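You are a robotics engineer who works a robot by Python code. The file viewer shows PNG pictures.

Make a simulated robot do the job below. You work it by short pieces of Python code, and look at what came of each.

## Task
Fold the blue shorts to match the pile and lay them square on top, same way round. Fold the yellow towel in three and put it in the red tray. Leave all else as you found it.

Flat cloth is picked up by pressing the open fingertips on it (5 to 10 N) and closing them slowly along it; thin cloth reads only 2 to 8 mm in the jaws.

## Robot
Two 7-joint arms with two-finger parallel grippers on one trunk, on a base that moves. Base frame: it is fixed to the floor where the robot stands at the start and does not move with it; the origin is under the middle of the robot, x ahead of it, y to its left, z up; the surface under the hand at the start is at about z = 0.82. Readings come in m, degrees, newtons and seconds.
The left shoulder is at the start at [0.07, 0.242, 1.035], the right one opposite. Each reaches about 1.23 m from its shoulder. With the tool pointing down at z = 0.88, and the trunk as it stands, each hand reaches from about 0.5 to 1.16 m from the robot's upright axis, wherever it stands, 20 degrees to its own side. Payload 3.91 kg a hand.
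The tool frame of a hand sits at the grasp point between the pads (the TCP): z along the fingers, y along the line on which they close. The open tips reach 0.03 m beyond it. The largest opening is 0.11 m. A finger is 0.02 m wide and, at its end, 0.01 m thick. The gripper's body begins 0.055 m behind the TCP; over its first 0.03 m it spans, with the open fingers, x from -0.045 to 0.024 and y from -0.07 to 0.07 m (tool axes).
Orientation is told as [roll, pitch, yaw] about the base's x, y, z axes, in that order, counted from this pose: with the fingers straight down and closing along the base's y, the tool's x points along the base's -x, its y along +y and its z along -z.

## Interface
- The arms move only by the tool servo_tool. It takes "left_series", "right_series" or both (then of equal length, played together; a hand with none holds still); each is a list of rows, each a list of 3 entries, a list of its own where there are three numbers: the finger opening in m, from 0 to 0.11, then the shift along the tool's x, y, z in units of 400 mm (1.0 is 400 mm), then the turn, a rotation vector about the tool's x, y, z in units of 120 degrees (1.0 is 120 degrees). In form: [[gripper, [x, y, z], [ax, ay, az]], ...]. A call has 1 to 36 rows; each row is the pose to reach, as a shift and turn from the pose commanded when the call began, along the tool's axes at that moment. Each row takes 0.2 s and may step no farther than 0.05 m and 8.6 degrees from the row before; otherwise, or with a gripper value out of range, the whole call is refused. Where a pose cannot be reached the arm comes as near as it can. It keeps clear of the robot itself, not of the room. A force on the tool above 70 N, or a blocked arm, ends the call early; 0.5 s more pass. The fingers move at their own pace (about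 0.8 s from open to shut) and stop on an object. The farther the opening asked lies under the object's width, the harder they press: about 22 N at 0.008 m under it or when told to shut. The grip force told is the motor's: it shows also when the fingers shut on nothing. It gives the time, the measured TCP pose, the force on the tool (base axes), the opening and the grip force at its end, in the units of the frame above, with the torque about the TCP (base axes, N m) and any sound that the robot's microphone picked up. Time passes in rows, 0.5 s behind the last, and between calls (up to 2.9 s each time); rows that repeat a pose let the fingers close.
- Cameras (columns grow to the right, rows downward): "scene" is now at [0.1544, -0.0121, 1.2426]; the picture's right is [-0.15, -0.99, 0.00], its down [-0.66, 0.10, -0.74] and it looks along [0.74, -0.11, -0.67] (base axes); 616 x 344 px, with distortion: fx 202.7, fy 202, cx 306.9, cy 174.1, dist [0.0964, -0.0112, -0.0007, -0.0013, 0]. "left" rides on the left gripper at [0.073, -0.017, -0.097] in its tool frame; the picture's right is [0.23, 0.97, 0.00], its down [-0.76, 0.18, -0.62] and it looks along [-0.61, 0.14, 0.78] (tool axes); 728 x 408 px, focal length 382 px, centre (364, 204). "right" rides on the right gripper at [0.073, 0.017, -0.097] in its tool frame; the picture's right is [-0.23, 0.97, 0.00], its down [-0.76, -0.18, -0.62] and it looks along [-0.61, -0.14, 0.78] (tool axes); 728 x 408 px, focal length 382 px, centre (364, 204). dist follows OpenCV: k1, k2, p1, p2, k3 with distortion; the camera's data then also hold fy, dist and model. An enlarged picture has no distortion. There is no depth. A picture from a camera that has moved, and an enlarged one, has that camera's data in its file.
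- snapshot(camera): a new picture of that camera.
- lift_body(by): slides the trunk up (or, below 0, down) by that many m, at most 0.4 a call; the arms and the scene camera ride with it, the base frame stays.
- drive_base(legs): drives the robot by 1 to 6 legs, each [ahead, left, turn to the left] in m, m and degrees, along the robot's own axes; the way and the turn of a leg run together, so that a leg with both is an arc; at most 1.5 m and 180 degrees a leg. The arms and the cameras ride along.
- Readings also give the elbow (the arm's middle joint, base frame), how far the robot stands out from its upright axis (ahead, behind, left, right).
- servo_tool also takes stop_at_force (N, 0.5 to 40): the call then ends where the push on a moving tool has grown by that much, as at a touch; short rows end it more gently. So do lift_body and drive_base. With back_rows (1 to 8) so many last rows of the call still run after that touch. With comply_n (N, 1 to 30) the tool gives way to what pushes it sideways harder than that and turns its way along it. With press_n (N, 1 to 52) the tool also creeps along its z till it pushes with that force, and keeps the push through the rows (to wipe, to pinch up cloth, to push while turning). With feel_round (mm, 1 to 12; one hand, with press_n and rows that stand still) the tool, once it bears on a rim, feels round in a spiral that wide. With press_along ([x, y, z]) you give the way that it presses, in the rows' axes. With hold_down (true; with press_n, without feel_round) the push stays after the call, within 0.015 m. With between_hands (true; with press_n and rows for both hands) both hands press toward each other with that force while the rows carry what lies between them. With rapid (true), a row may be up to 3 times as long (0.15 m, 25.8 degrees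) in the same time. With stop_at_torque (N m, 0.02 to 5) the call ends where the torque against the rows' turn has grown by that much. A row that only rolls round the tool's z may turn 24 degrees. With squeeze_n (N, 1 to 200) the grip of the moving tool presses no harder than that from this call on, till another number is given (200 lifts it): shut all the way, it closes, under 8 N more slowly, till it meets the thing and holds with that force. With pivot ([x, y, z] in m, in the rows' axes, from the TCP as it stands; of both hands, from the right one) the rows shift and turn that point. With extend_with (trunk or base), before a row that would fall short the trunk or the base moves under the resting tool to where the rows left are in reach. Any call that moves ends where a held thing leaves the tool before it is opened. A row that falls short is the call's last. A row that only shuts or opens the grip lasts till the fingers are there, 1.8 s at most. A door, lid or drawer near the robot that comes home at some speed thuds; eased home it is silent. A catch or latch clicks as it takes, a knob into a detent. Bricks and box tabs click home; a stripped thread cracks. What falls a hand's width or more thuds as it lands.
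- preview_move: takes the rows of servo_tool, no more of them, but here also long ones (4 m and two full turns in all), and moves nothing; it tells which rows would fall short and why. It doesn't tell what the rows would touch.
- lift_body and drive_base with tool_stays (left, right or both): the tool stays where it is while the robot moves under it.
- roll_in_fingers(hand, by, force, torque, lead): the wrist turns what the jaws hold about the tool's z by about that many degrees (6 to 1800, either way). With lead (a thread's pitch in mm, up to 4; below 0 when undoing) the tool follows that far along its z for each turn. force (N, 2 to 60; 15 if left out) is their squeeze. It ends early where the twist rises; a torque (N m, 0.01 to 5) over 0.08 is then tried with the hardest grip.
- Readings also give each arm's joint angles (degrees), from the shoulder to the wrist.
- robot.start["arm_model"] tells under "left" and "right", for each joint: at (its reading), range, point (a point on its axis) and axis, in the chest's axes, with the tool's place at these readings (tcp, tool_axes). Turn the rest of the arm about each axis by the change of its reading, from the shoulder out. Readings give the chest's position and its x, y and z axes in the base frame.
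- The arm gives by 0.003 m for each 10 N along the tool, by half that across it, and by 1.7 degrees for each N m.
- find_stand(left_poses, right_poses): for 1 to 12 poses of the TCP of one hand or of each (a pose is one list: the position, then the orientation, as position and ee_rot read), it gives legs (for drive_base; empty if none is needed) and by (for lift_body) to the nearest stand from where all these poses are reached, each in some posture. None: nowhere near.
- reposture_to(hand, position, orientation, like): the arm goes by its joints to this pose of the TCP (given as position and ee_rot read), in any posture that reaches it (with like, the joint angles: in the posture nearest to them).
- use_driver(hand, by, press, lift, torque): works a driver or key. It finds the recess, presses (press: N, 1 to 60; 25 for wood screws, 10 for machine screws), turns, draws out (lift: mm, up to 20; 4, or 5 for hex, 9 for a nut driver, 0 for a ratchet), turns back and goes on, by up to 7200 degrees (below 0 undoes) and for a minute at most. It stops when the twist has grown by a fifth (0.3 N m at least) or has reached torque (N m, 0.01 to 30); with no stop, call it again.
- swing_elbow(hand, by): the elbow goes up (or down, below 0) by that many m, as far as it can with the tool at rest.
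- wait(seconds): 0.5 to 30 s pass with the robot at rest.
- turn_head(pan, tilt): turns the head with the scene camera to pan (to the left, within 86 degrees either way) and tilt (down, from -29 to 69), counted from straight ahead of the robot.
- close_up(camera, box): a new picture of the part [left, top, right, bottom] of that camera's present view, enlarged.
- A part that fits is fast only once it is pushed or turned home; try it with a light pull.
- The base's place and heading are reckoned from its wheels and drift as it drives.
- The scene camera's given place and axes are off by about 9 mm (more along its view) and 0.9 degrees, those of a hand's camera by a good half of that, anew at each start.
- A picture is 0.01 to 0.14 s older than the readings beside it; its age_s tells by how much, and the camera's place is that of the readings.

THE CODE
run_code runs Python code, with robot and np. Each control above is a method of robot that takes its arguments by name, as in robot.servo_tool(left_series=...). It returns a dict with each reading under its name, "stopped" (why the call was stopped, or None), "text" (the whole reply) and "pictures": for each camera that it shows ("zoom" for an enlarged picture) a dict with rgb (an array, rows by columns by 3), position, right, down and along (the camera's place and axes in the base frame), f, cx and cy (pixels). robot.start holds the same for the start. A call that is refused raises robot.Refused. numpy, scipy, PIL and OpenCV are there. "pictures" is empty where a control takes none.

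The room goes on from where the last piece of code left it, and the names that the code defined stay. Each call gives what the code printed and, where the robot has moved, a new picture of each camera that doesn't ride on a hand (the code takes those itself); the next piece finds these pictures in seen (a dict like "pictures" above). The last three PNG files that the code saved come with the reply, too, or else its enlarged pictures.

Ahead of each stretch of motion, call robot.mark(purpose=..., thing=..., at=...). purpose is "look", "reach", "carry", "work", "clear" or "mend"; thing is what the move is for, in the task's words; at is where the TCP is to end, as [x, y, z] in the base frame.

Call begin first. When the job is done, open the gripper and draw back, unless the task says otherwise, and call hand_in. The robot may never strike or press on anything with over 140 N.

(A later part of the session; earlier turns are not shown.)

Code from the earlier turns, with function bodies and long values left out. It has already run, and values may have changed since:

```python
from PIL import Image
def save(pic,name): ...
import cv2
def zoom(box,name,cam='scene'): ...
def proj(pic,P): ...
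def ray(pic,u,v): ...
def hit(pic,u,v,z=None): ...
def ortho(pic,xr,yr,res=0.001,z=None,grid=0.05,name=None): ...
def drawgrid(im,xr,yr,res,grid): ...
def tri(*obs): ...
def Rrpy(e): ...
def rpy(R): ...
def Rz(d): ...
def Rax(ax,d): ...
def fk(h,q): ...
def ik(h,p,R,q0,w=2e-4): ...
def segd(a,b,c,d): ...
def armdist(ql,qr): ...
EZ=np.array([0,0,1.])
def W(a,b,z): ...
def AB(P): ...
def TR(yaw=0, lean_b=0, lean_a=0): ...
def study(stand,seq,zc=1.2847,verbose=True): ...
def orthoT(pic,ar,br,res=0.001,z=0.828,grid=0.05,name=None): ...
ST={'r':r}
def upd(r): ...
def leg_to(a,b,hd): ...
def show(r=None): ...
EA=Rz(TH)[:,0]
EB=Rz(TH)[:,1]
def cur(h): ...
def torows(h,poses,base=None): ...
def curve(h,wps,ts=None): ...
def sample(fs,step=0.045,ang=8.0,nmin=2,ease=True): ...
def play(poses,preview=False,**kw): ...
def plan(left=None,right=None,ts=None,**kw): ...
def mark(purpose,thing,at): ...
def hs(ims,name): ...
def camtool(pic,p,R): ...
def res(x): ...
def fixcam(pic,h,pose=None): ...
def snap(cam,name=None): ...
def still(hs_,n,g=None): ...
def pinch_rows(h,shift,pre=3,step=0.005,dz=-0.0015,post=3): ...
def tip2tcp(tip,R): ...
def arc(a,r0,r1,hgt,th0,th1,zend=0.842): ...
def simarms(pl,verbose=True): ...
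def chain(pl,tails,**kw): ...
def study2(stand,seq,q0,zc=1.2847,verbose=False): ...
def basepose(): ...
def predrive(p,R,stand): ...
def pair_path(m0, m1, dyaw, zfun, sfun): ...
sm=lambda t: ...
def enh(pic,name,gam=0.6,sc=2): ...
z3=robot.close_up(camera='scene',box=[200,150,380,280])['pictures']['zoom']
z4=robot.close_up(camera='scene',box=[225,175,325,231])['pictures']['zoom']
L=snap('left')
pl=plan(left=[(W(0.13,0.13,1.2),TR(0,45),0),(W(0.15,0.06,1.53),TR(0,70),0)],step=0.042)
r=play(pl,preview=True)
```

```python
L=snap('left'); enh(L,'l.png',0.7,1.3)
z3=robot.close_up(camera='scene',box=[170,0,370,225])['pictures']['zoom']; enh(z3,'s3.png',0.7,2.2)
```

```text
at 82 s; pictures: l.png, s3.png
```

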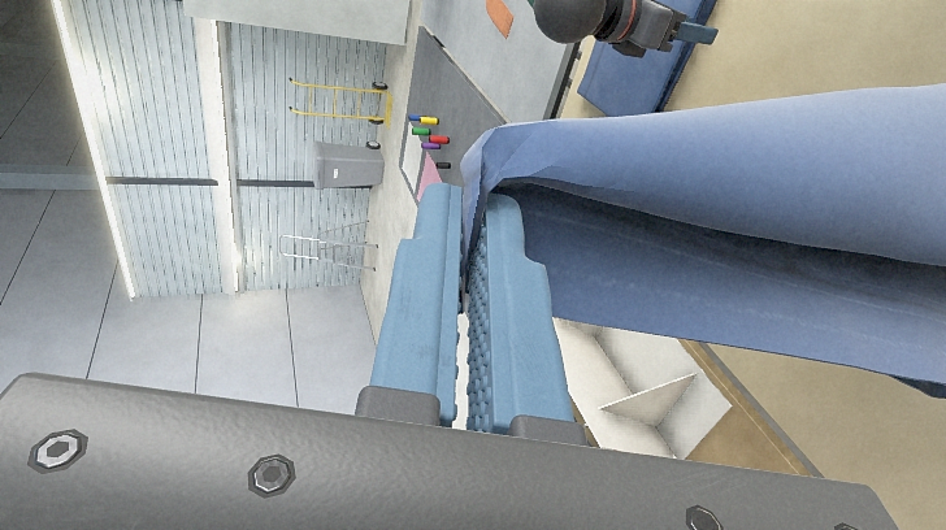

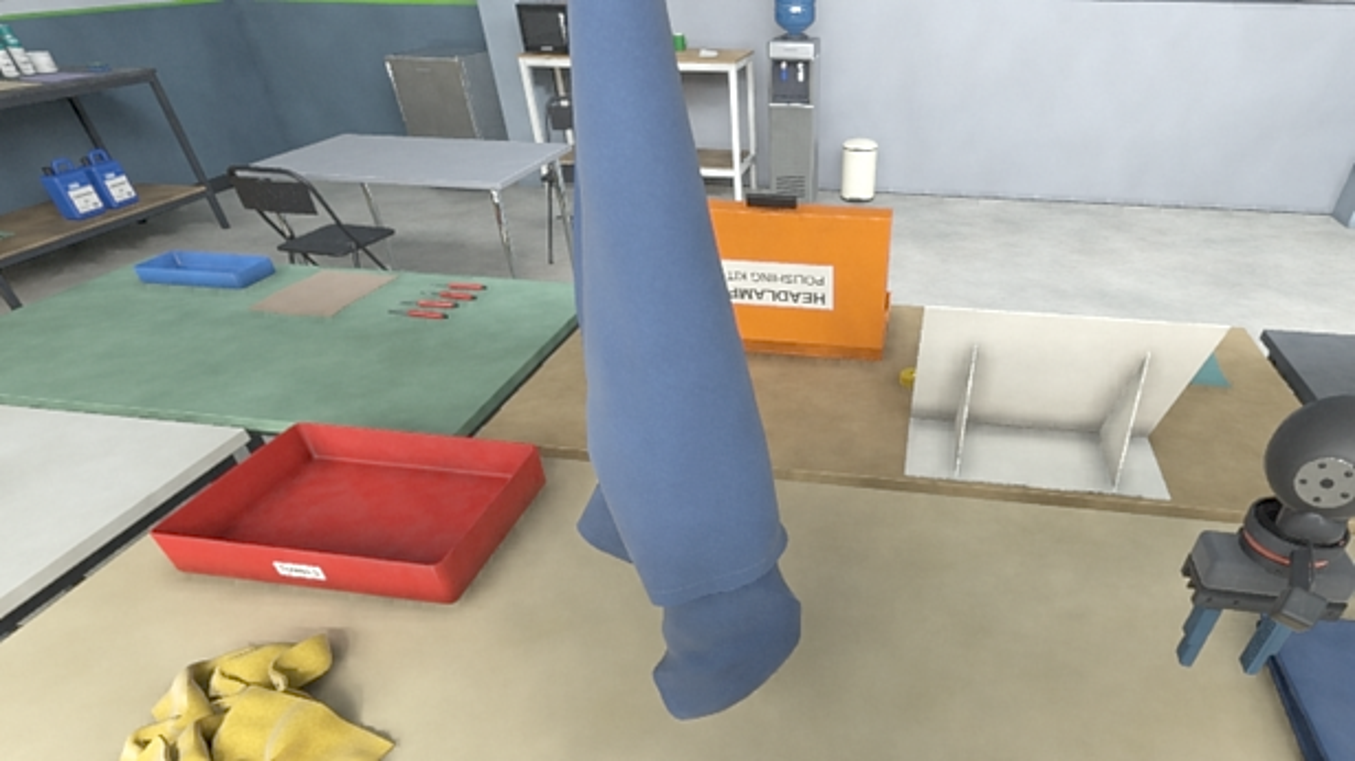

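```python
p,R=cur('left')
def rollf(p,R,deg,g=0.0): return lambda t:(p,R@Rz(deg*t),g)
pl=sample({'left':rollf(p,R,150)},ang=8)
r=play(pl,preview=True)
if 'every row' in r['text']:
    mark('mend','blue shorts',p); play(pl)
    z3=robot.close_up(camera='scene',box=[170,0,370,225])['pictures']['zoom']; enh(z3,'s3.png',0.7,2.2)
```

```text
every row is in reach
t 88.4 stopped None base [-0.489 -0.169] 17.8 chest z 1.285
left abz [0.1496 0.0616 1.5309] rpy [67.2, -28.1, -155.5] F [2.5, 0.8, -3.6] M [-0.13, 0.16, -0.3] w 0.005 gf 14.5 q [ 76.  24. -30. 100. 123. -83. -84.] elb [-0.09  0.43  1.2 ]
right abz [ 0.1698 -0.4495  1.0193] rpy [0.3, 0.0, 13.6] F [0.0, 0.1, -0.3] M [-0.02, -0.01, -0.01] w 0.0449 gf 0.0 q [ 86.  86. -95. 129.  84. -83.  61.] elb [-0.11 -0.87  1.28]
left joints allow a turn about the tool's z of: [100.0, -280.0]
at 89 s; pictures: scene, s3.png
```

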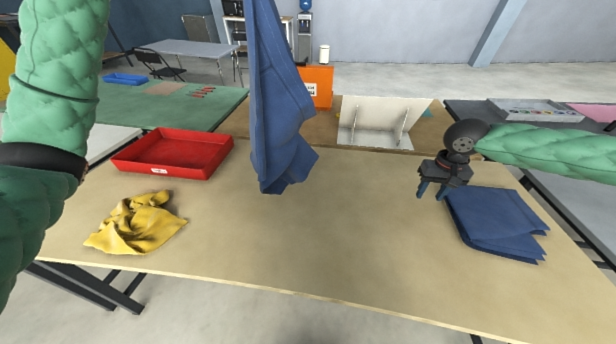

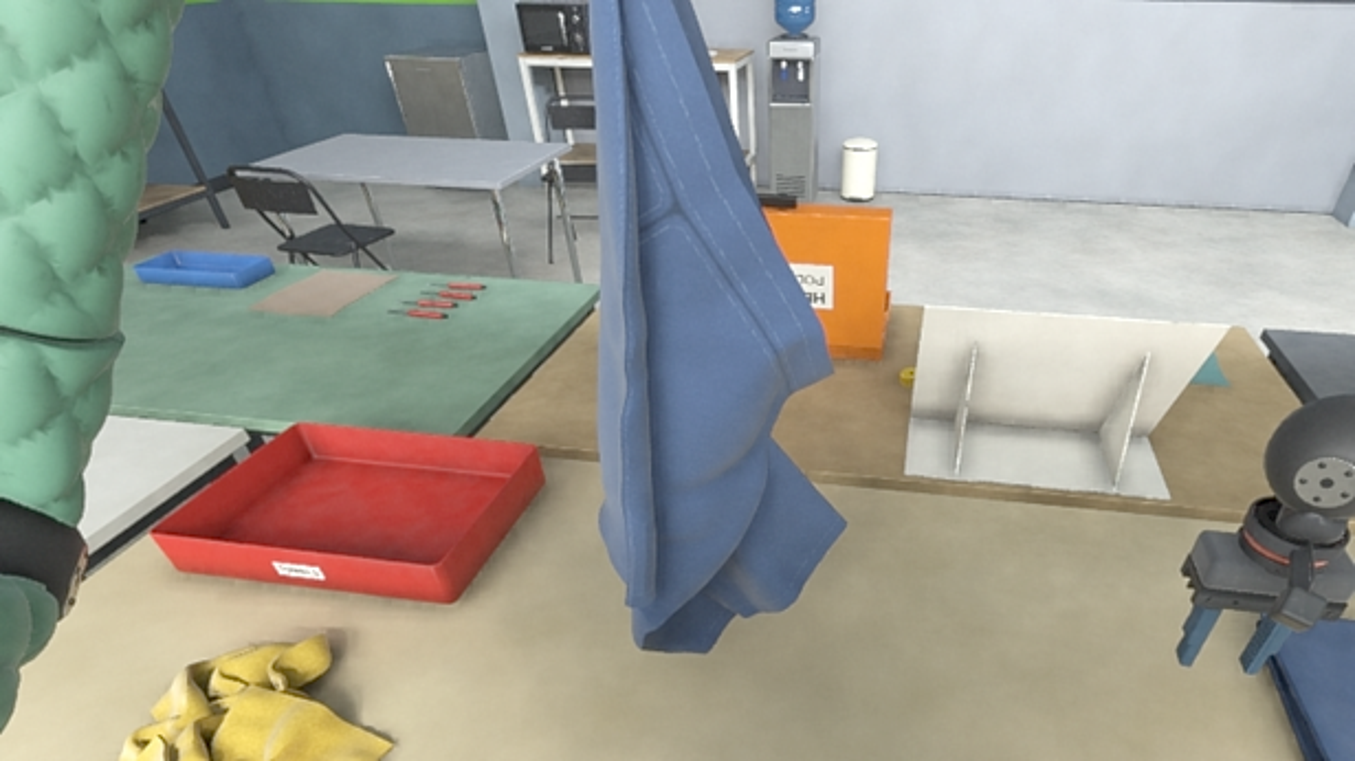

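```python
z3=robot.close_up(camera='scene',box=[170,0,370,225])['pictures']['zoom']; enh(z3,'s3.png',0.7,2.2)
p,R=cur('left'); tipL=p+0.03*R[:,2]; print('tip',AB(tipL))
d=ray(z3,833/2.2,373/2.2)
for s_ in np.arange(0.6,0.95,0.04):
    P=z3['position']+s_*d; print(AB(P).round(3),np.linalg.norm(P-tipL).round(3))
def Rzx(zdir,xhint):
    z_=np.array(zdir,float); z_/=np.linalg.norm(z_); x_=np.array(xhint,float); x_-=z_*(x_@z_); x_/=np.linalg.norm(x_)
    return np.stack([x_,np.cross(z_,x_),z_],1)
for xh in (EZ,-EZ):
    Rg=Rzx(EB*0.94-0.34*EZ,xh)
    pl=plan(right=[(W(0.15,-0.2,1.19),Rg,0.08)]); print(len(pl['right'])); simarms(pl); play(pl,preview=True)
```

```text
tip [0.14953644 0.03342264 1.52064486]
[ 0.203 -0.081  1.234] 0.313
[ 0.238 -0.077  1.216] 0.336
[ 0.274 -0.073  1.199] 0.361
[ 0.31  -0.069  1.182] 0.389
[ 0.346 -0.065  1.164] 0.418
[ 0.382 -0.061  1.147] 0.45
[ 0.418 -0.057  1.13 ] 0.482
[ 0.453 -0.053  1.112] 0.516
[ 0.489 -0.049  1.095] 0.551
15
err 0.0 dist [0.49 0.49 0.49 0.49 0.49 0.49 0.49 0.49 0.49 0.49 0.49 0.48 0.46 0.44
 0.43] [ 76.  24. -30. 100. 123. -83. -84.] [ 87.  78. -90. 132. 132. -26. 132.]
every row is in reach
15
err 0.0 dist [0.49 0.49 0.49 0.49 0.49 0.49 0.49 0.49 0.49 0.49 0.49 0.48 0.46 0.44
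 0.43] [ 76.  24. -30. 100. 123. -83. -84.] [ 79.  78. -82. 132. 129. -27. -46.]
every row is in reach
at 91 s; pictures: scene, s3.png
```

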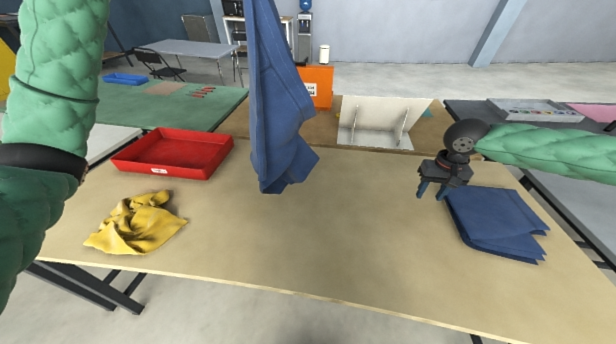

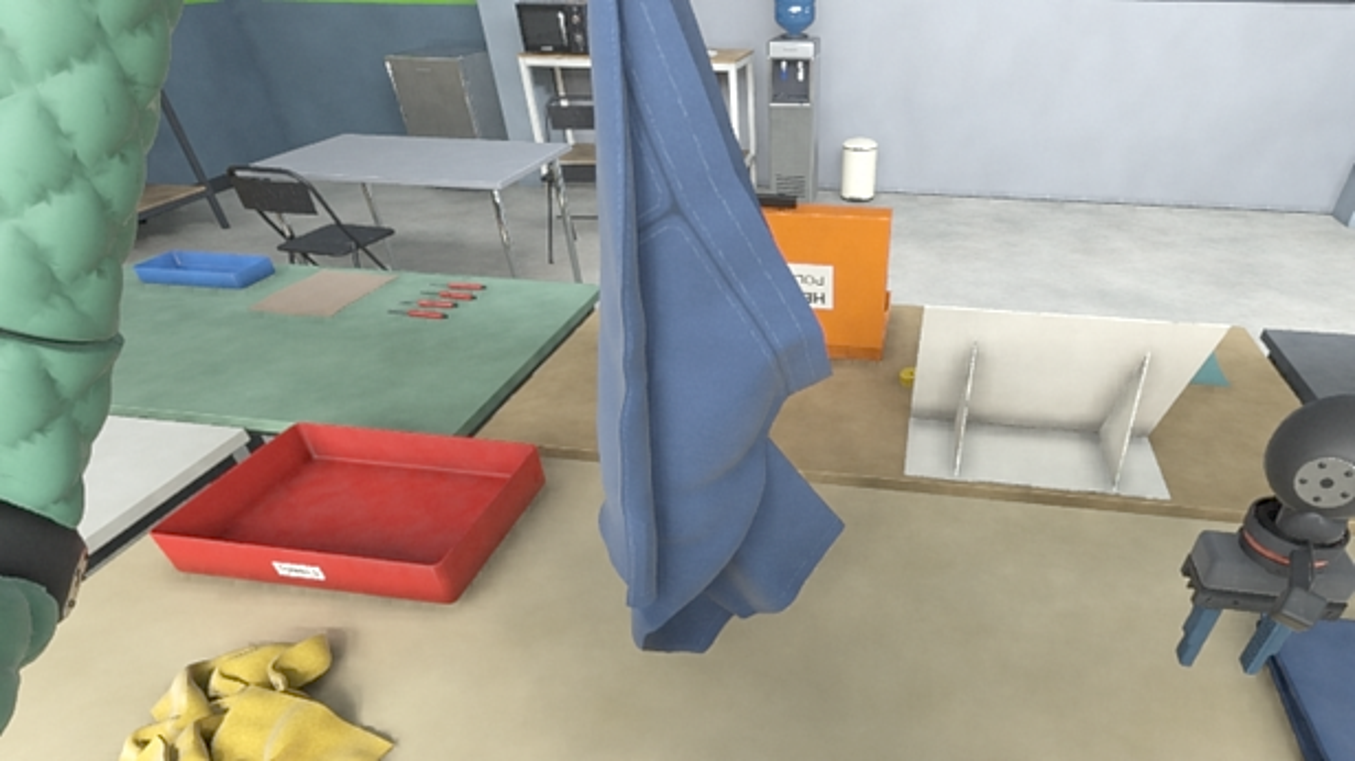

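```python
Rg=Rzx(-0.3*EA+0.93*EB-0.25*EZ,-EZ)
pl=plan(right=[(W(0.30,-0.20,1.23),Rg,0.08)]); simarms(pl); r=play(pl,preview=True)
if 'every row' in r['text']:
    mark('mend','blue shorts',pl['right'][-1][0]); play(pl)
    Rr=snap('right','r.png'); z3=robot.close_up(camera='scene',box=[240,30,400,180])['pictures']['zoom']; enh(z3,'s3.png',0.7,2)
```

```text
err 0.0 dist [0.49 0.49 0.49 0.49 0.49 0.49 0.49 0.49 0.49 0.49 0.49 0.49 0.48 0.47
 0.45 0.44 0.43] [ 76.  24. -30. 100. 123. -83. -84.] [ 74.  65. -70. 104. 152. -57. -72.]
every row is in reach
t 95.6 stopped None base [-0.489 -0.169] 17.8 chest z 1.2845
left abz [0.1497 0.0626 1.5305] rpy [67.5, -28.0, -155.6] F [2.7, 0.7, -3.6] M [-0.11, 0.17, -0.32] w 0.005 gf 14.7 q [ 76.  24. -30. 101. 123. -83. -84.] elb [-0.09  0.43  1.2 ]
right abz [ 0.301  -0.1998  1.2299] rpy [-0.4, -75.7, 121.4] F [-2.4, 0.9, -0.5] M [-0.01, -0.06, -0.2] w 0.0806 gf 0.0 q [ 75.  66. -71. 105. 153. -56. -72.] elb [ 0.03 -0.76  1.23]
right joints allow a turn about the tool's z of: [250.0, -130.0]
at 96 s; pictures: scene, r.png, s3.png
```

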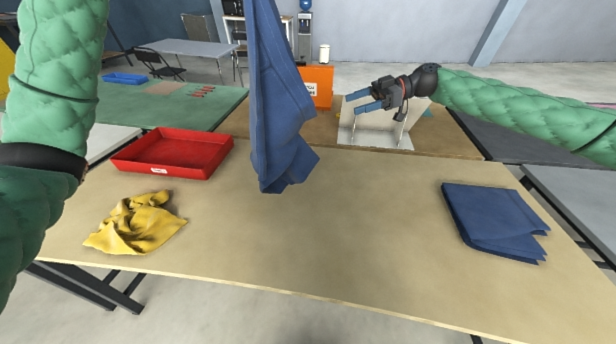

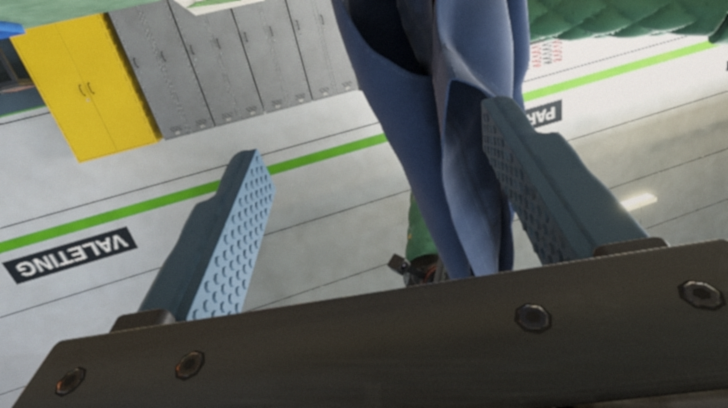

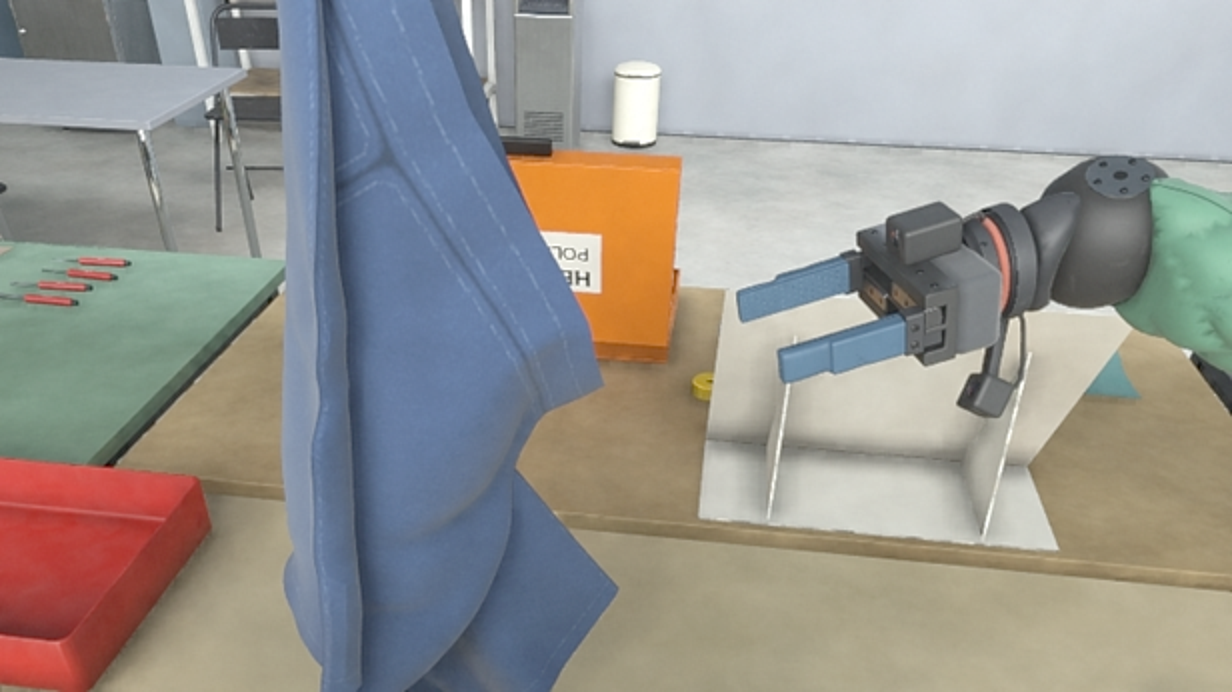

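```python
show()
Rr=snap('right'); z3=robot.close_up(camera='scene',box=[240,30,400,180])['pictures']['zoom']
im=(255*(np.asarray(Rr['rgb'])/255.)**0.7).astype(np.uint8).copy()
d=ray(z3,603/2,385/2)
for s_ in np.arange(0.56,0.80,0.02):
    P=z3['position']+s_*d; uv=proj(Rr,P)[0]; cv2.circle(im,(int(uv[0]),int(uv[1])),2,(255,0,0),-1); print(round(s_,2),AB(P).round(3),uv.round())
Image.fromarray(im[:300,300:640]).resize((1020,900),Image.BICUBIC).save('r.png'); enh(z3,'s3.png',0.7,2)
```

```text
t 95.6 stopped None base [-0.489 -0.169] 17.8 chest z 1.2845
left abz [0.1497 0.0626 1.5305] rpy [67.5, -28.0, -155.6] F [2.7, 0.7, -3.6] M [-0.11, 0.17, -0.32] w 0.005 gf 14.7 q [ 76.  24. -30. 101. 123. -83. -84.] elb [-0.09  0.43  1.2 ]
right abz [ 0.301  -0.1998  1.2299] rpy [-0.4, -75.7, 121.4] F [-2.4, 0.9, -0.5] M [-0.01, -0.06, -0.2] w 0.0806 gf 0.0 q [ 75.  66. -71. 105. 153. -56. -72.] elb [ 0.03 -0.76  1.23]
0.56 [ 0.168 -0.085  1.248] [521. 102.]
0.58 [ 0.185 -0.083  1.239] [494.  96.]
0.6 [ 0.203 -0.081  1.23 ] [465.  89.]
0.62 [ 0.221 -0.079  1.221] [436.  82.]
0.64 [ 0.239 -0.077  1.213] [406.  74.]
0.66 [ 0.257 -0.075  1.204] [374.  66.]
0.68 [ 0.275 -0.073  1.195] [341.  58.]
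0.7 [ 0.293 -0.071  1.186] [308.  50.]
0.72 [ 0.311 -0.07   1.178] [272.  41.]
0.74 [ 0.328 -0.068  1.169] [236.  32.]
0.76 [ 0.346 -0.066  1.16 ] [198.  23.]
0.78 [ 0.364 -0.064  1.151] [158.  13.]
at 97 s; pictures: r.png, s3.png
```

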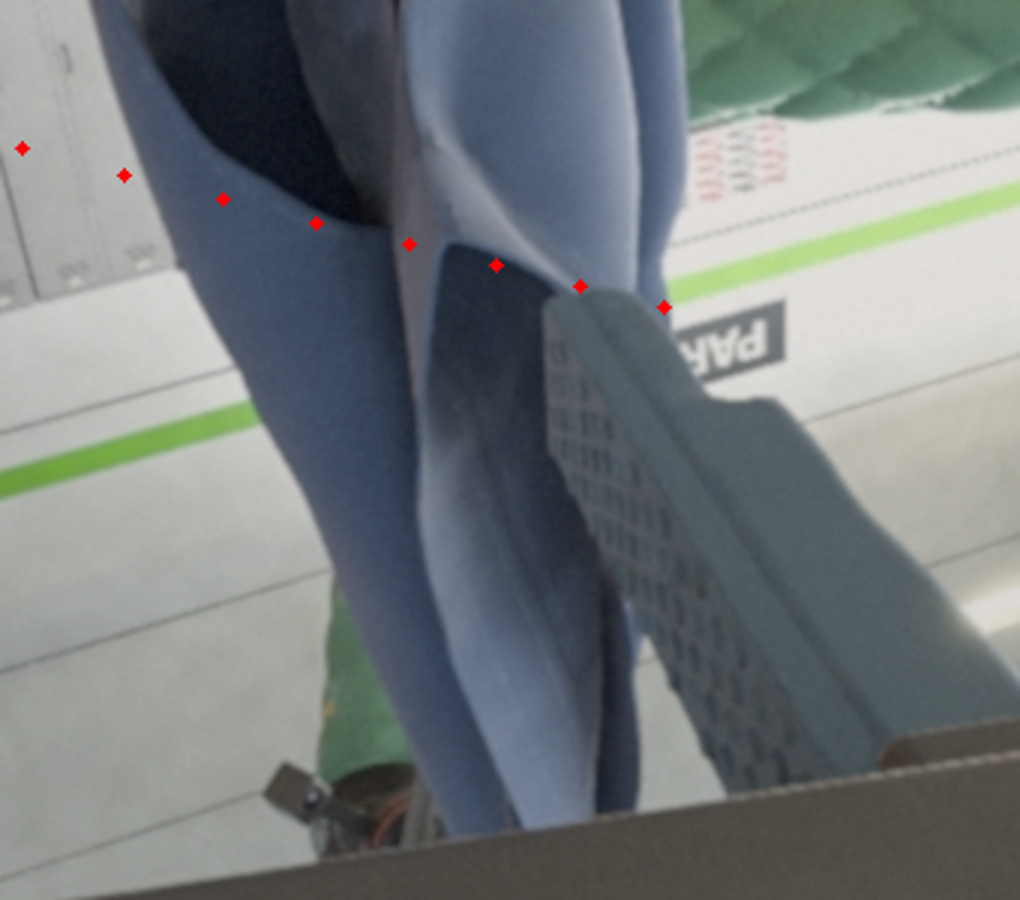

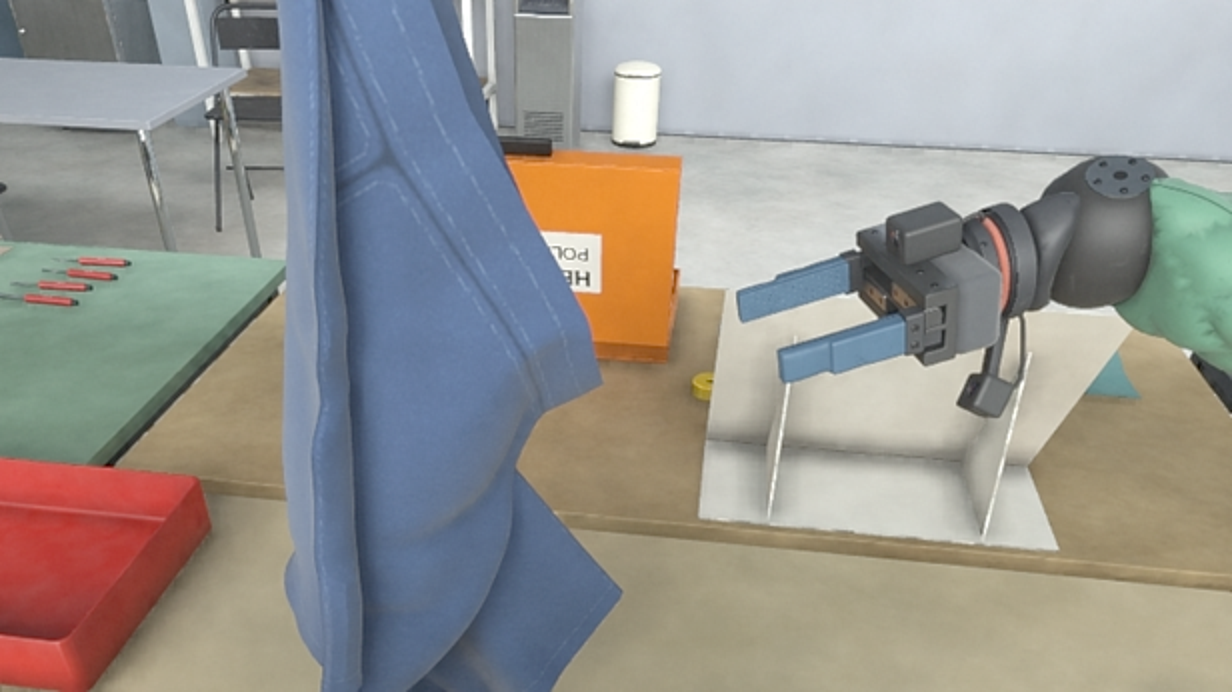

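```python
Pg=W(0.199,-0.066,1.243)
pl=plan(right=[(Pg-0.075*Rg[:,2],Rg,0.095),(Pg,Rg,0.095)],step=0.03)
mark('mend','blue shorts',Pg); play(pl)
Rr=snap('right'); enh(Rr,'r.png',0.7,1.3); z3=robot.close_up(camera='scene',box=[240,30,400,180])['pictures']['zoom']; enh(z3,'s3.png',0.7,2)
```

```text
t 98.5 stopped None base [-0.489 -0.169] 17.8 chest z 1.2845
left abz [0.1498 0.0621 1.5304] rpy [67.5, -27.9, -155.6] F [2.6, 0.8, -3.5] M [-0.12, 0.16, -0.31] w 0.005 gf 15.0 q [ 76.  24. -30. 101. 122. -83. -84.] elb [-0.09  0.43  1.2 ]
right abz [ 0.1986 -0.0666  1.2422] rpy [0.6, -75.5, 120.7] F [-3.4, 0.8, -0.1] M [-0.05, -0.13, -0.31] w 0.0946 gf 0.0 q [ 77.  59. -72. 117. 141. -40. -57.] elb [ 0.08 -0.71  1.22]
right joints allow a turn about the tool's z of: [240.0, -130.0]
at 99 s; pictures: scene, r.png, s3.png
```

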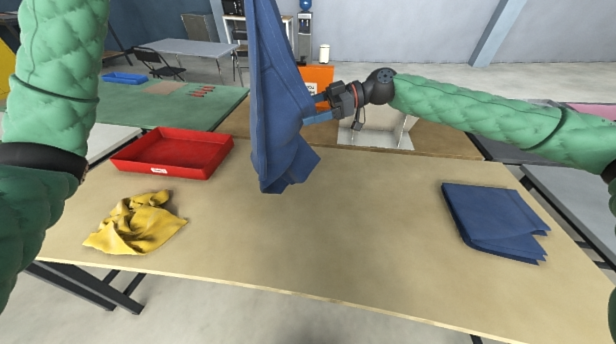

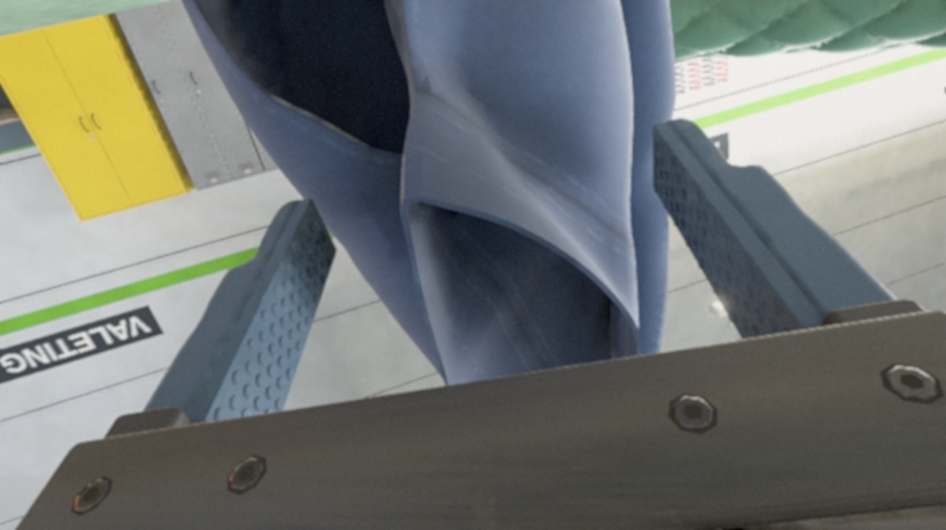

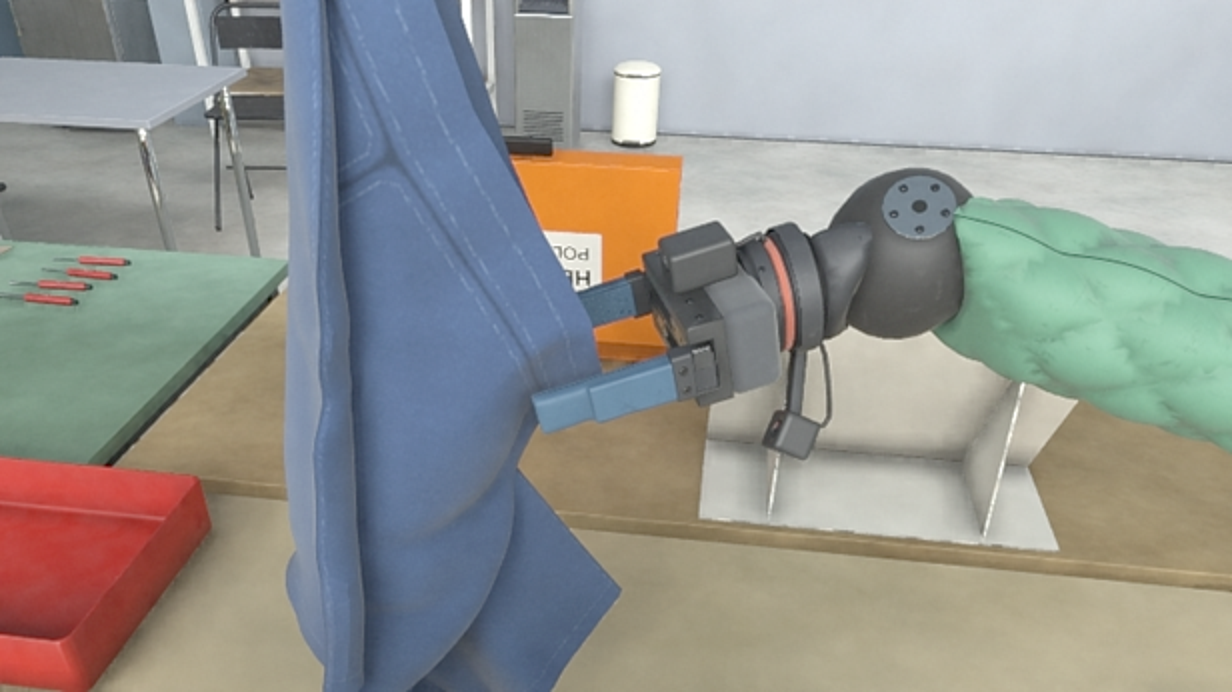

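```python
p,R=cur('right')
play({'right':[(p,R,g) for g in (0.075,0.055,0.04,0.025,0.012,0,0,0)]})
Rr=snap('right'); enh(Rr,'r.png',0.7,1.3); z3=robot.close_up(camera='scene',box=[240,30,400,180])['pictures']['zoom']; enh(z3,'s3.png',0.7,2)
```

```text
t 106.7 stopped None base [-0.489 -0.169] 17.8 chest z 1.2845
left abz [0.1497 0.0623 1.5305] rpy [67.5, -27.9, -155.6] F [2.6, 0.9, -3.5] M [-0.13, 0.16, -0.31] w 0.005 gf 14.4 q [ 76.  24. -30. 101. 122. -83. -84.] elb [-0.09  0.43  1.2 ]
right abz [ 0.1988 -0.0663  1.2422] rpy [-0.8, -75.7, 122.1] F [-2.9, 1.0, -0.8] M [0.01, -0.06, -0.25] w 0.0039 gf 5.3 q [ 76.  58. -72. 117. 141. -40. -57.] elb [ 0.08 -0.71  1.22]
right joints allow a turn about the tool's z of: [240.0, -130.0]
at 107 s; pictures: scene, r.png, s3.png
```

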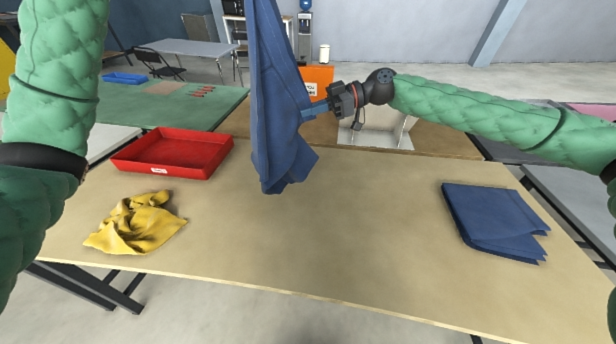

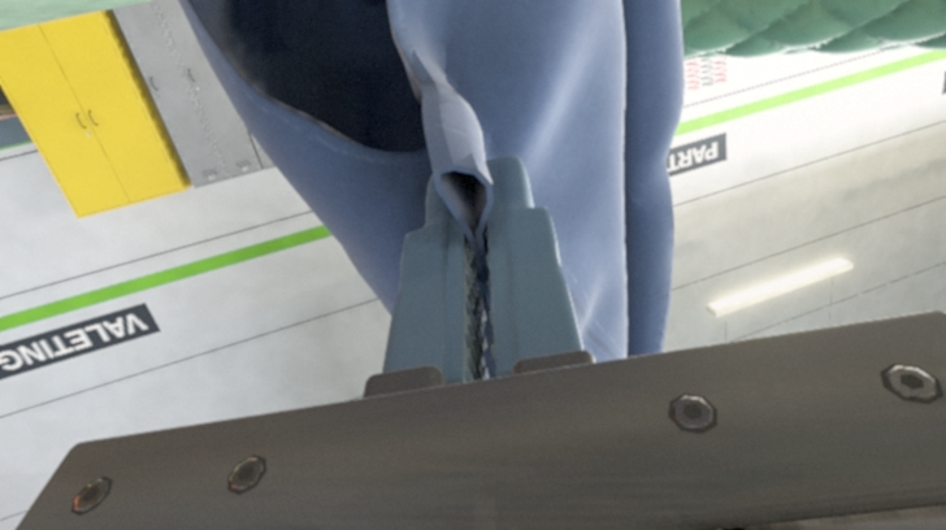

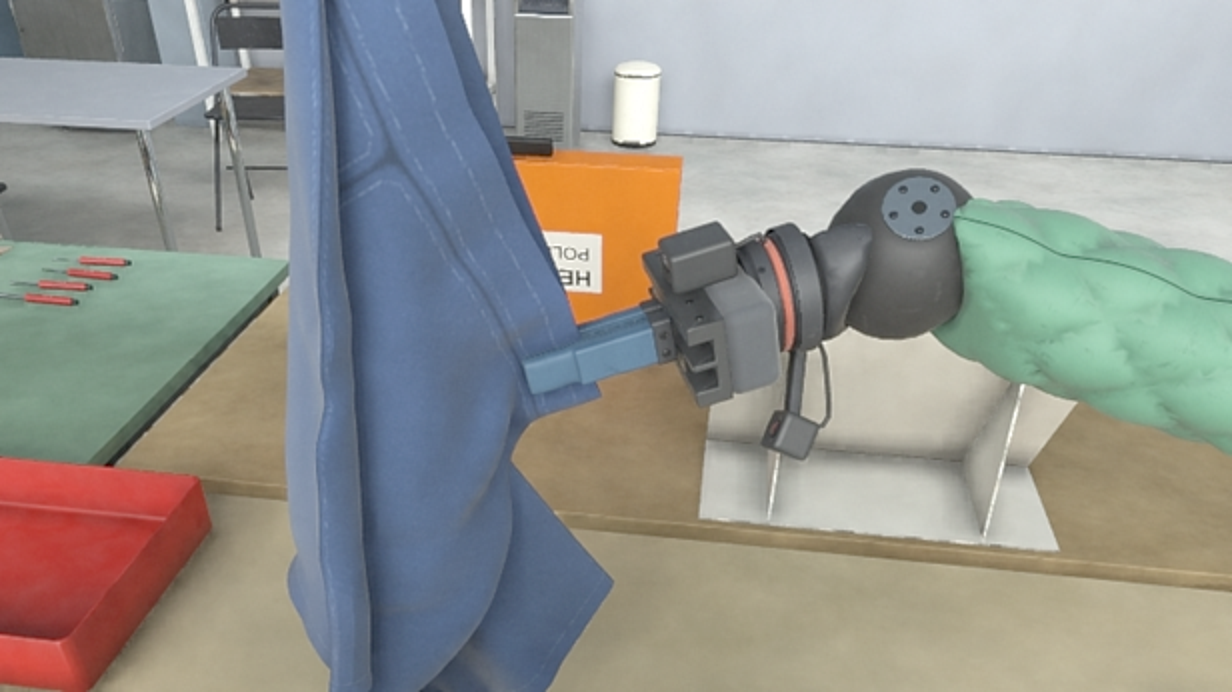

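```python
def hang(mid,rot,sp=0.33,pitchX=30,rollX=0,leanY=30,dzX=0.02):
    # waistband line turned by rot from "Y to the right"; returns TCP poses of left (X) and right (Y)
    ey=Rz(rot)@(-EB); n=Rz(rot)@(-EA)
    zX=np.cos(np.radians(pitchX))*ey-np.sin(np.radians(pitchX))*EZ
    xX=-np.cos(np.radians(rollX))*EZ+np.sin(np.radians(rollX))*n
    RX=Rzx(zX,xX); zY=-np.cos(np.radians(leanY))*EZ+np.sin(np.radians(leanY))*n; RY=Rzx(zY,ey)
    return (tip2tcp(mid-ey*sp/2+dzX*EZ,RX),RX),(tip2tcp(mid+ey*sp/2,RY),RY)
def seqplan(states,gl=0.0,gr=0.0,**kw):
    return plan(left=[(*s_[0],gl) for s_ in states],right=[(*s_[1],gr) for s_ in states],**kw)
H1=hang(W(0.24,-0.08,1.35),35)
H2=hang(W(0.255,-0.36,1.32),90,pitchX=20)
def laystate(t,b0=-0.36,b1=0.085,z0=1.29,z1=0.842):
    b_=b0+(b1-b0)*t; z_=z0+(z1-z0)*t+0.02*np.sin(np.pi*t)
    return hang(W(0.255,b_+0.02*t,z_),90,pitchX=20+25*t,rollX=90*t,leanY=30+10*t,dzX=0.02*(1-t))
st=[H1,H2]+[laystate(t) for t in np.linspace(0,1,6)]
q0=(ST['r']['left_joint angles'],ST['r']['right_joint angles'])
full=seqplan(st,step=0.1,ang=20)
seq=[((l[0],l[1]),(r_[0],r_[1])) for l,r_ in zip(full['left'],full['right'])]
study2((-0.489,-0.169,17.8),seq,q0,verbose=True);
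rr_=robot.preview_move(left_series=torows('left',[(*s_[0],0) for s_ in st]),right_series=torows('right',[(*s_[1],0) for s_ in st])); print(rr_['text'])
```

```text
[0.    0.    0.292] [ 73.  27. -31. 103. 120. -79. -76.] [ 82.  57. -74. 111. 139. -53. -53.]
[0.    0.    0.271] [ 70.  33. -34. 110. 115. -71. -58.] [ 92.  53. -78. 101. 136. -76. -48.]
[0.    0.    0.286] [ 69.  37. -37. 115. 108. -66. -39.] [100.  48. -82.  92. 133. -97. -48.]
[0.   0.   0.32] [ 70.  40. -41. 119. 100. -64. -18.] [ 109.   43.  -92.   84.  130. -113.  -54.]
[0.    0.    0.359] [ 72.  42. -44. 121.  92. -66.   4.] [ 130.   33. -128.   80.  133. -113.  -73.]
[0.    0.    0.357] [ 72.  34. -47. 130.  66. -70.  30.] [ 131.   34. -132.   80.  125. -113.  -92.]
[0.   0.   0.34] [ 75.  23. -53. 133.  49. -81.  47.] [ 131.   36. -132.   81.  119. -112. -102.]
[0.    0.    0.319] [ 80.  11. -61. 132.  37. -93.  61.] [ 132.   37. -133.   81.  114. -111. -111.]
[0.    0.    0.229] [  84.   -2.  -68.  126.   28. -104.   72.] [ 132.   39. -133.   83.  108. -109. -120.]
[0.    0.    0.126] [  97.  -11.  -79.  119.   31. -113.   93.] [ 133.   42. -133.   87.  102. -104. -132.]
[0.    0.    0.155] [  90.   -6.  -83.  124.   27. -113.  106.] [ 128.   38. -133.   88.  102. -101. -127.]
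[0.    0.    0.208] [  81.    3.  -83.  131.   23. -112.  115.] [ 122.   32. -132.   86.  103.  -99. -122.]
[0.    0.    0.263] [  72.   12.  -83.  135.   18. -108.  125.] [ 116.   25. -132.   82.  103.  -97. -118.]
[0.    0.    0.316] [  64.   22.  -82.  137.   14. -101.  134.] [ 109.   18. -131.   75.  104.  -96. -116.]
[0.    0.    0.351] [ 56.  31. -80. 137.  12. -93. 142.] [ 103.   10. -131.   67.  104.  -95. -115.]
[0.    0.    0.345] [ 49.  40. -78. 134.  11. -82. 149.] [  95.    2. -131.   54.  103.  -96. -117.]
[0.   0.   0.33] [ 44.  45. -77. 131.  11. -75. 154.] [  88.   -6. -132.   40.  103.  -97. -120.]
[0.    0.    0.308] [ 42.  47. -76. 129.  12. -70. 156.] [  83.  -11. -133.   29.  102.  -98. -125.]
left hand would fall short: row 8 (row 8: joint 5 at its end (1 is at the shoulder); short by 0.104 m and 11.0 degrees; another posture of the arm reaches the last pose; with extend_with the robot looks for a place from which the rows are in reach)
at 107 s; pictures: scene
```

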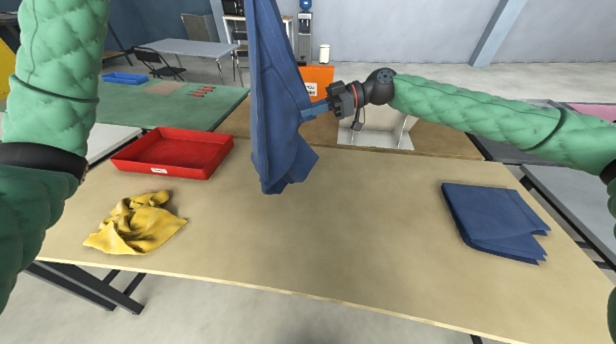

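```python
def hang(mid,rot,sp=0.33,pitchX=30,rollX=0,leanY=30,tiltY=0,dzX=0.02,daX=0.0):
    ey=Rz(rot)@(-EB); n=Rz(rot)@(-EA); c=lambda d:np.cos(np.radians(d)); s_=lambda d:np.sin(np.radians(d))
    zX=c(pitchX)*ey-s_(pitchX)*EZ
    RX=Rzx(zX,-c(rollX)*EZ+s_(rollX)*n)
    zY=c(tiltY)*(-c(leanY)*EZ+s_(leanY)*n)-s_(tiltY)*ey; RY=Rzx(zY,ey)
    return (tip2tcp(mid-ey*sp/2+dzX*EZ-daX*n,RX),RX),(tip2tcp(mid+ey*sp/2,RY),RY)
H1=hang(W(0.12,-0.02,1.36),0,sp=0.28,pitchX=22,rollX=-25,leanY=0,tiltY=55,dzX=0.10)
H2=hang(W(-0.07,0.0,1.32),0,sp=0.325,pitchX=30,rollX=0,leanY=0,tiltY=35)
def laystate(t,a0=-0.10,a1=0.43,z0=1.28,z1=0.845):
    return hang(W(a0+(a1-a0)*t,0.0,z0+(z1-z0)*t),0,sp=0.328,pitchX=30+15*t,rollX=90*t,leanY=40*t,tiltY=35*(1-t),dzX=0.02*(1-t),daX=0.02*t)
st=[H1,H2]+[laystate(t) for t in np.linspace(0,1,6)]
full=seqplan(st,step=0.1,ang=20)
seq=[((l[0],l[1]),(r_[0],r_[1])) for l,r_ in zip(full['left'],full['right'])]
study2((-0.489,-0.169,17.8),seq,q0,verbose=True);
rr_=robot.preview_move(left_series=torows('left',full['left']),right_series=torows('right',full['right'])); print(rr_['text'])
```

```text
[0.    0.    0.304] [ 75.  26. -31.  98. 124. -84. -80.] [ 81.  63. -73. 119. 138. -41. -49.]
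[0.    0.    0.319] [ 73.  31. -32.  99. 127. -85. -70.] [ 92.  69. -74. 125. 129. -47. -29.]
[0.    0.    0.351] [ 70.  39. -33. 106. 130. -83. -55.] [101.  72. -74. 132. 119. -56. -10.]
[0.   0.   0.36] [ 64.  49. -31. 117. 134. -80. -46.] [105.  71. -73. 141. 117. -61.   2.]
[0.    0.041 0.36 ] [ 58.  61. -29. 127. 138. -78. -40.] [ 88.  59. -49. 142. 116. -81.  16.]
[0.    0.073 0.356] [ 51.  67. -31. 131. 137. -75. -39.] [  64.   42.  -28.  142.  110. -102.   23.]
[0.    0.016 0.364] [ 53.  60. -40. 124. 129. -76. -30.] [  48.   40.  -21.  142.  100. -108.   16.]
[0.    0.    0.365] [ 55.  54. -47. 115. 123. -77. -21.] [  42.   42.  -24.  135.   96. -108.    7.]
[0.    0.    0.362] [ 57.  48. -53. 106. 118. -77. -13.] [  41.   42.  -28.  123.   93. -110.   -2.]
[0.    0.    0.359] [ 59.  42. -58.  94. 114. -78.  -6.] [  43.   40.  -33.  110.   91. -113.  -11.]
[0.    0.    0.356] [ 61.  35. -61.  81. 111. -79.  -2.] [  48.   39.  -43.   95.   91. -113.  -20.]
[0.    0.    0.353] [ 63.  26. -65.  65. 109. -79.   0.] [  56.   36.  -54.   77.   92. -113.  -31.]
[0.    0.    0.351] [ 65.  18. -66.  48. 109. -81.  -1.] [  63.   31.  -65.   60.   94. -113.  -42.]
[0.    0.    0.349] [ 67.  12. -67.  35. 108. -82.  -4.] [  66.   26.  -72.   48.   95. -113.  -49.]
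right hand would fall short: row 5, 6, 7 (row 5: joint 4 at its end (1 is at the shoulder); short by 0.039 m and 4.0 degrees; another posture of the arm reaches the last pose; with extend_with the robot looks for a place from which the rows are in reach)
at 107 s; pictures: scene
```

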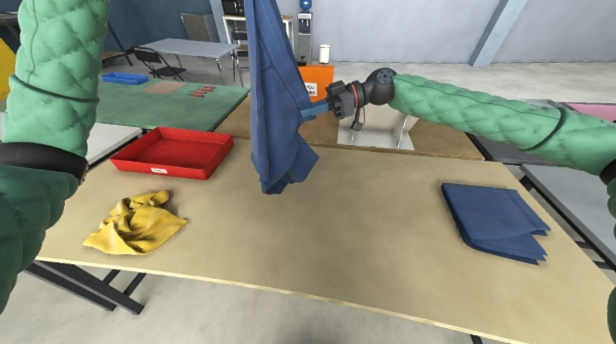

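```python
for a0,tl in ((-0.06,20),(-0.04,25),(-0.08,10)):
    H2=hang(W(a0+0.02,0.0,1.32),0,sp=0.325,pitchX=30,rollX=0,leanY=0,tiltY=tl)
    def laystate(t,a0=a0,a1=0.44,z0=1.285,z1=0.845,tl=tl):
        return hang(W(a0+(a1-a0)*t,0.0,z0+(z1-z0)*t),0,sp=0.328,pitchX=30+18*t,rollX=90*t,leanY=36*t*t,tiltY=tl*(1-t),dzX=0.02*(1-t),daX=0.015*t)
    st=[H1,H2]+[laystate(t) for t in np.linspace(0,1,6)]
    full=seqplan(st,step=0.07,ang=14)
    rr_=robot.preview_move(left_series=torows('left',full['left']),right_series=torows('right',full['right'])); print(a0,tl,len(full['left']),rr_['text'])
```

```text
-0.06 20 19 right hand would fall short: row 8 (row 8: joint 4 at its end (1 is at the shoulder); short by 0.014 m and 0.0 degrees; another posture of the arm reaches the last pose; with extend_with the robot looks for a place from which the rows are in reach)
-0.04 25 18 every row is in reach
-0.08 10 19 right hand would fall short: row 8 (row 8: joint 4 at its end (1 is at the shoulder); short by 0.008 m and 0.0 degrees; another posture of the arm reaches the last pose; with extend_with the robot looks for a place from which the rows are in reach)
at 107 s; pictures: scene
```

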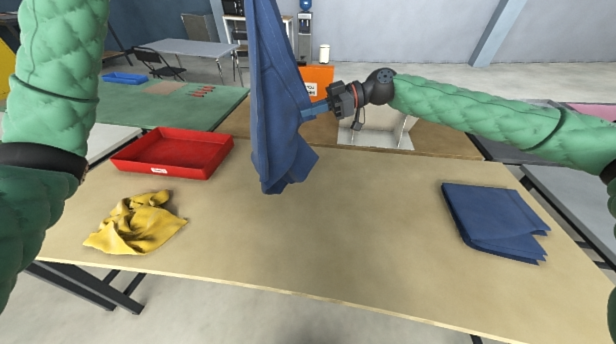

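```python
a0,tl=-0.04,25
H2=hang(W(a0+0.01,0.0,1.325),0,sp=0.325,pitchX=30,rollX=0,leanY=0,tiltY=tl)
pl=seqplan([H1,H2],step=0.028,ang=6)
tips=lambda q:q[0]+0.03*q[1][:,2]
print(len(pl['left']),np.round([np.linalg.norm(tips(l)-tips(r_)) for l,r_ in zip(pl['left'],pl['right'])],3))
r=play(pl,preview=True)
if 'every row' in r['text']:
    mark('mend','blue shorts',pl['left'][-1][0]); play(pl)
    L=snap('left'); enh(L,'l.png',0.7,1.2); Rr=snap('right'); enh(Rr,'r.png',0.8,1.2)
```

```text
16 [0.289 0.277 0.269 0.266 0.268 0.275 0.287 0.296 0.303 0.309 0.313 0.317
 0.32  0.323 0.325 0.326]
every row is in reach
t 110.4 stopped None base [-0.489 -0.169] 17.8 chest z 1.2848
left abz [-0.0323  0.1877  1.3596] rpy [-0.4, -60.3, -76.3] F [4.4, -7.5, -2.3] M [-0.29, 0.08, -0.3] w 0.0048 gf 13.7 q [ 60.  58. -31. 124. 136. -80. -38.] elb [-0.36  0.59  1.16]
right abz [-0.0306 -0.1723  1.353 ] rpy [0.1, -24.6, 103.2] F [-2.5, 8.0, -1.7] M [0.13, -0.05, -0.02] w 0.0039 gf 5.7 q [116.  61. -79. 142. 119. -76.  13.] elb [ 0.04 -0.74  1.42]
left joints allow a turn about the tool's z of: [160.0, -230.0]
right joints allow a turn about the tool's z of: [180.0, -190.0]
at 111 s; pictures: scene, l.png, r.png
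```

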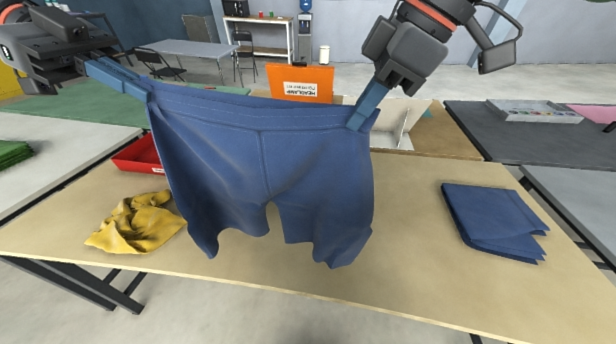

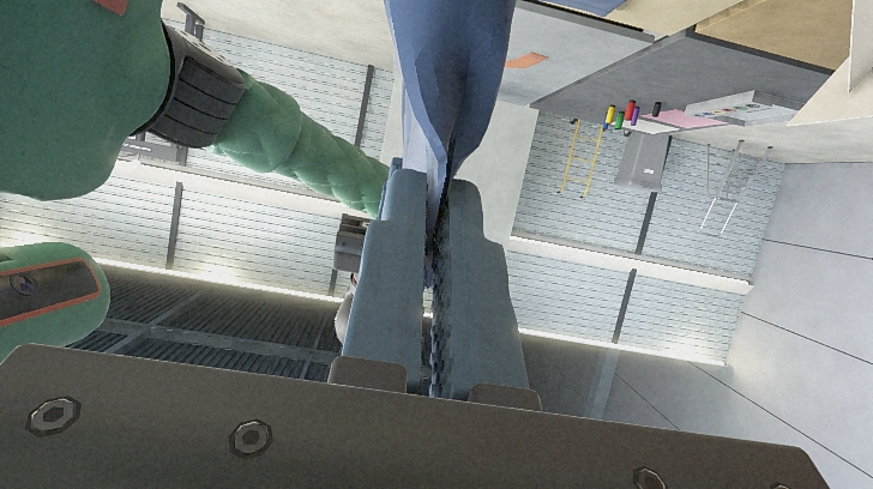

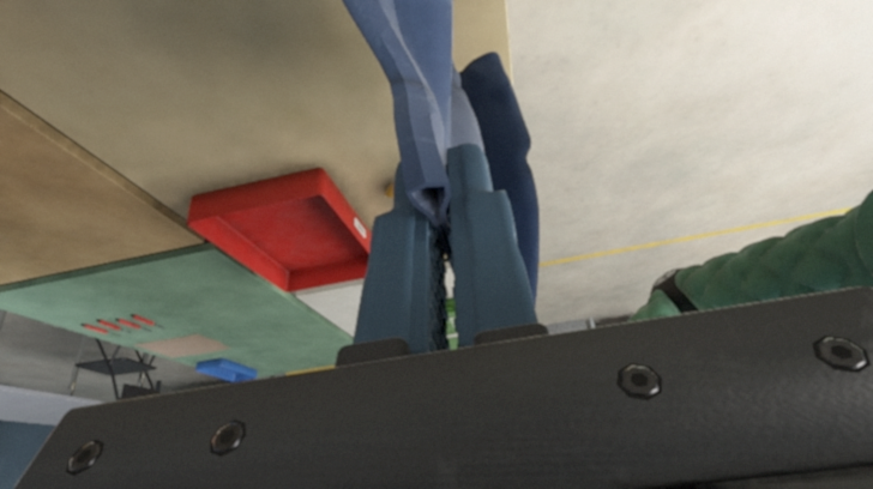

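```python
def laystate(t,a0=-0.04,a1=0.44,z0=1.28,z1=0.843,tl=25):
    return hang(W(a0+(a1-a0)*t,0.0,z0+(z1-z0)*(t+0.25*t*(1-t))),0,sp=0.316,pitchX=30+18*t,rollX=90*t,leanY=36*t*t,tiltY=tl*(1-t),dzX=0.02*(1-t),daX=0.015*t)
pl=seqplan([laystate(t) for t in np.linspace(0,1,8)],step=0.03,ang=6)
print(len(pl['left']),np.round([np.linalg.norm(tips(l)-tips(r_)) for l,r_ in zip(pl['left'],pl['right'])],3))
r=play(pl,preview=True)
if 'every row' in r['text']:
    mark('mend','blue shorts',pl['left'][-1][0]); play(pl)
    L=snap('left'); enh(L,'l.png',0.7,1.2); Rr=snap('right'); enh(Rr,'r.png',0.8,1.2)
    z3=robot.close_up(camera='scene',box=[180,148,400,280])['pictures']['zoom']; enh(z3,'s3.png',0.7,2)
```

```text
26 [0.318 0.317 0.317 0.317 0.317 0.316 0.316 0.316 0.316 0.316 0.316 0.316
 0.316 0.316 0.316 0.316 0.316 0.316 0.316 0.316 0.316 0.316 0.316 0.316
 0.316 0.316]
right hand would fall short: row 2, 3 (row 2: joint 4 at its end (1 is at the shoulder); short by 0.011 m and 0.0 degrees; another posture of the arm reaches the last pose; with extend_with the robot looks for a place from which the rows are in reach)
at 114 s; pictures: scene
```

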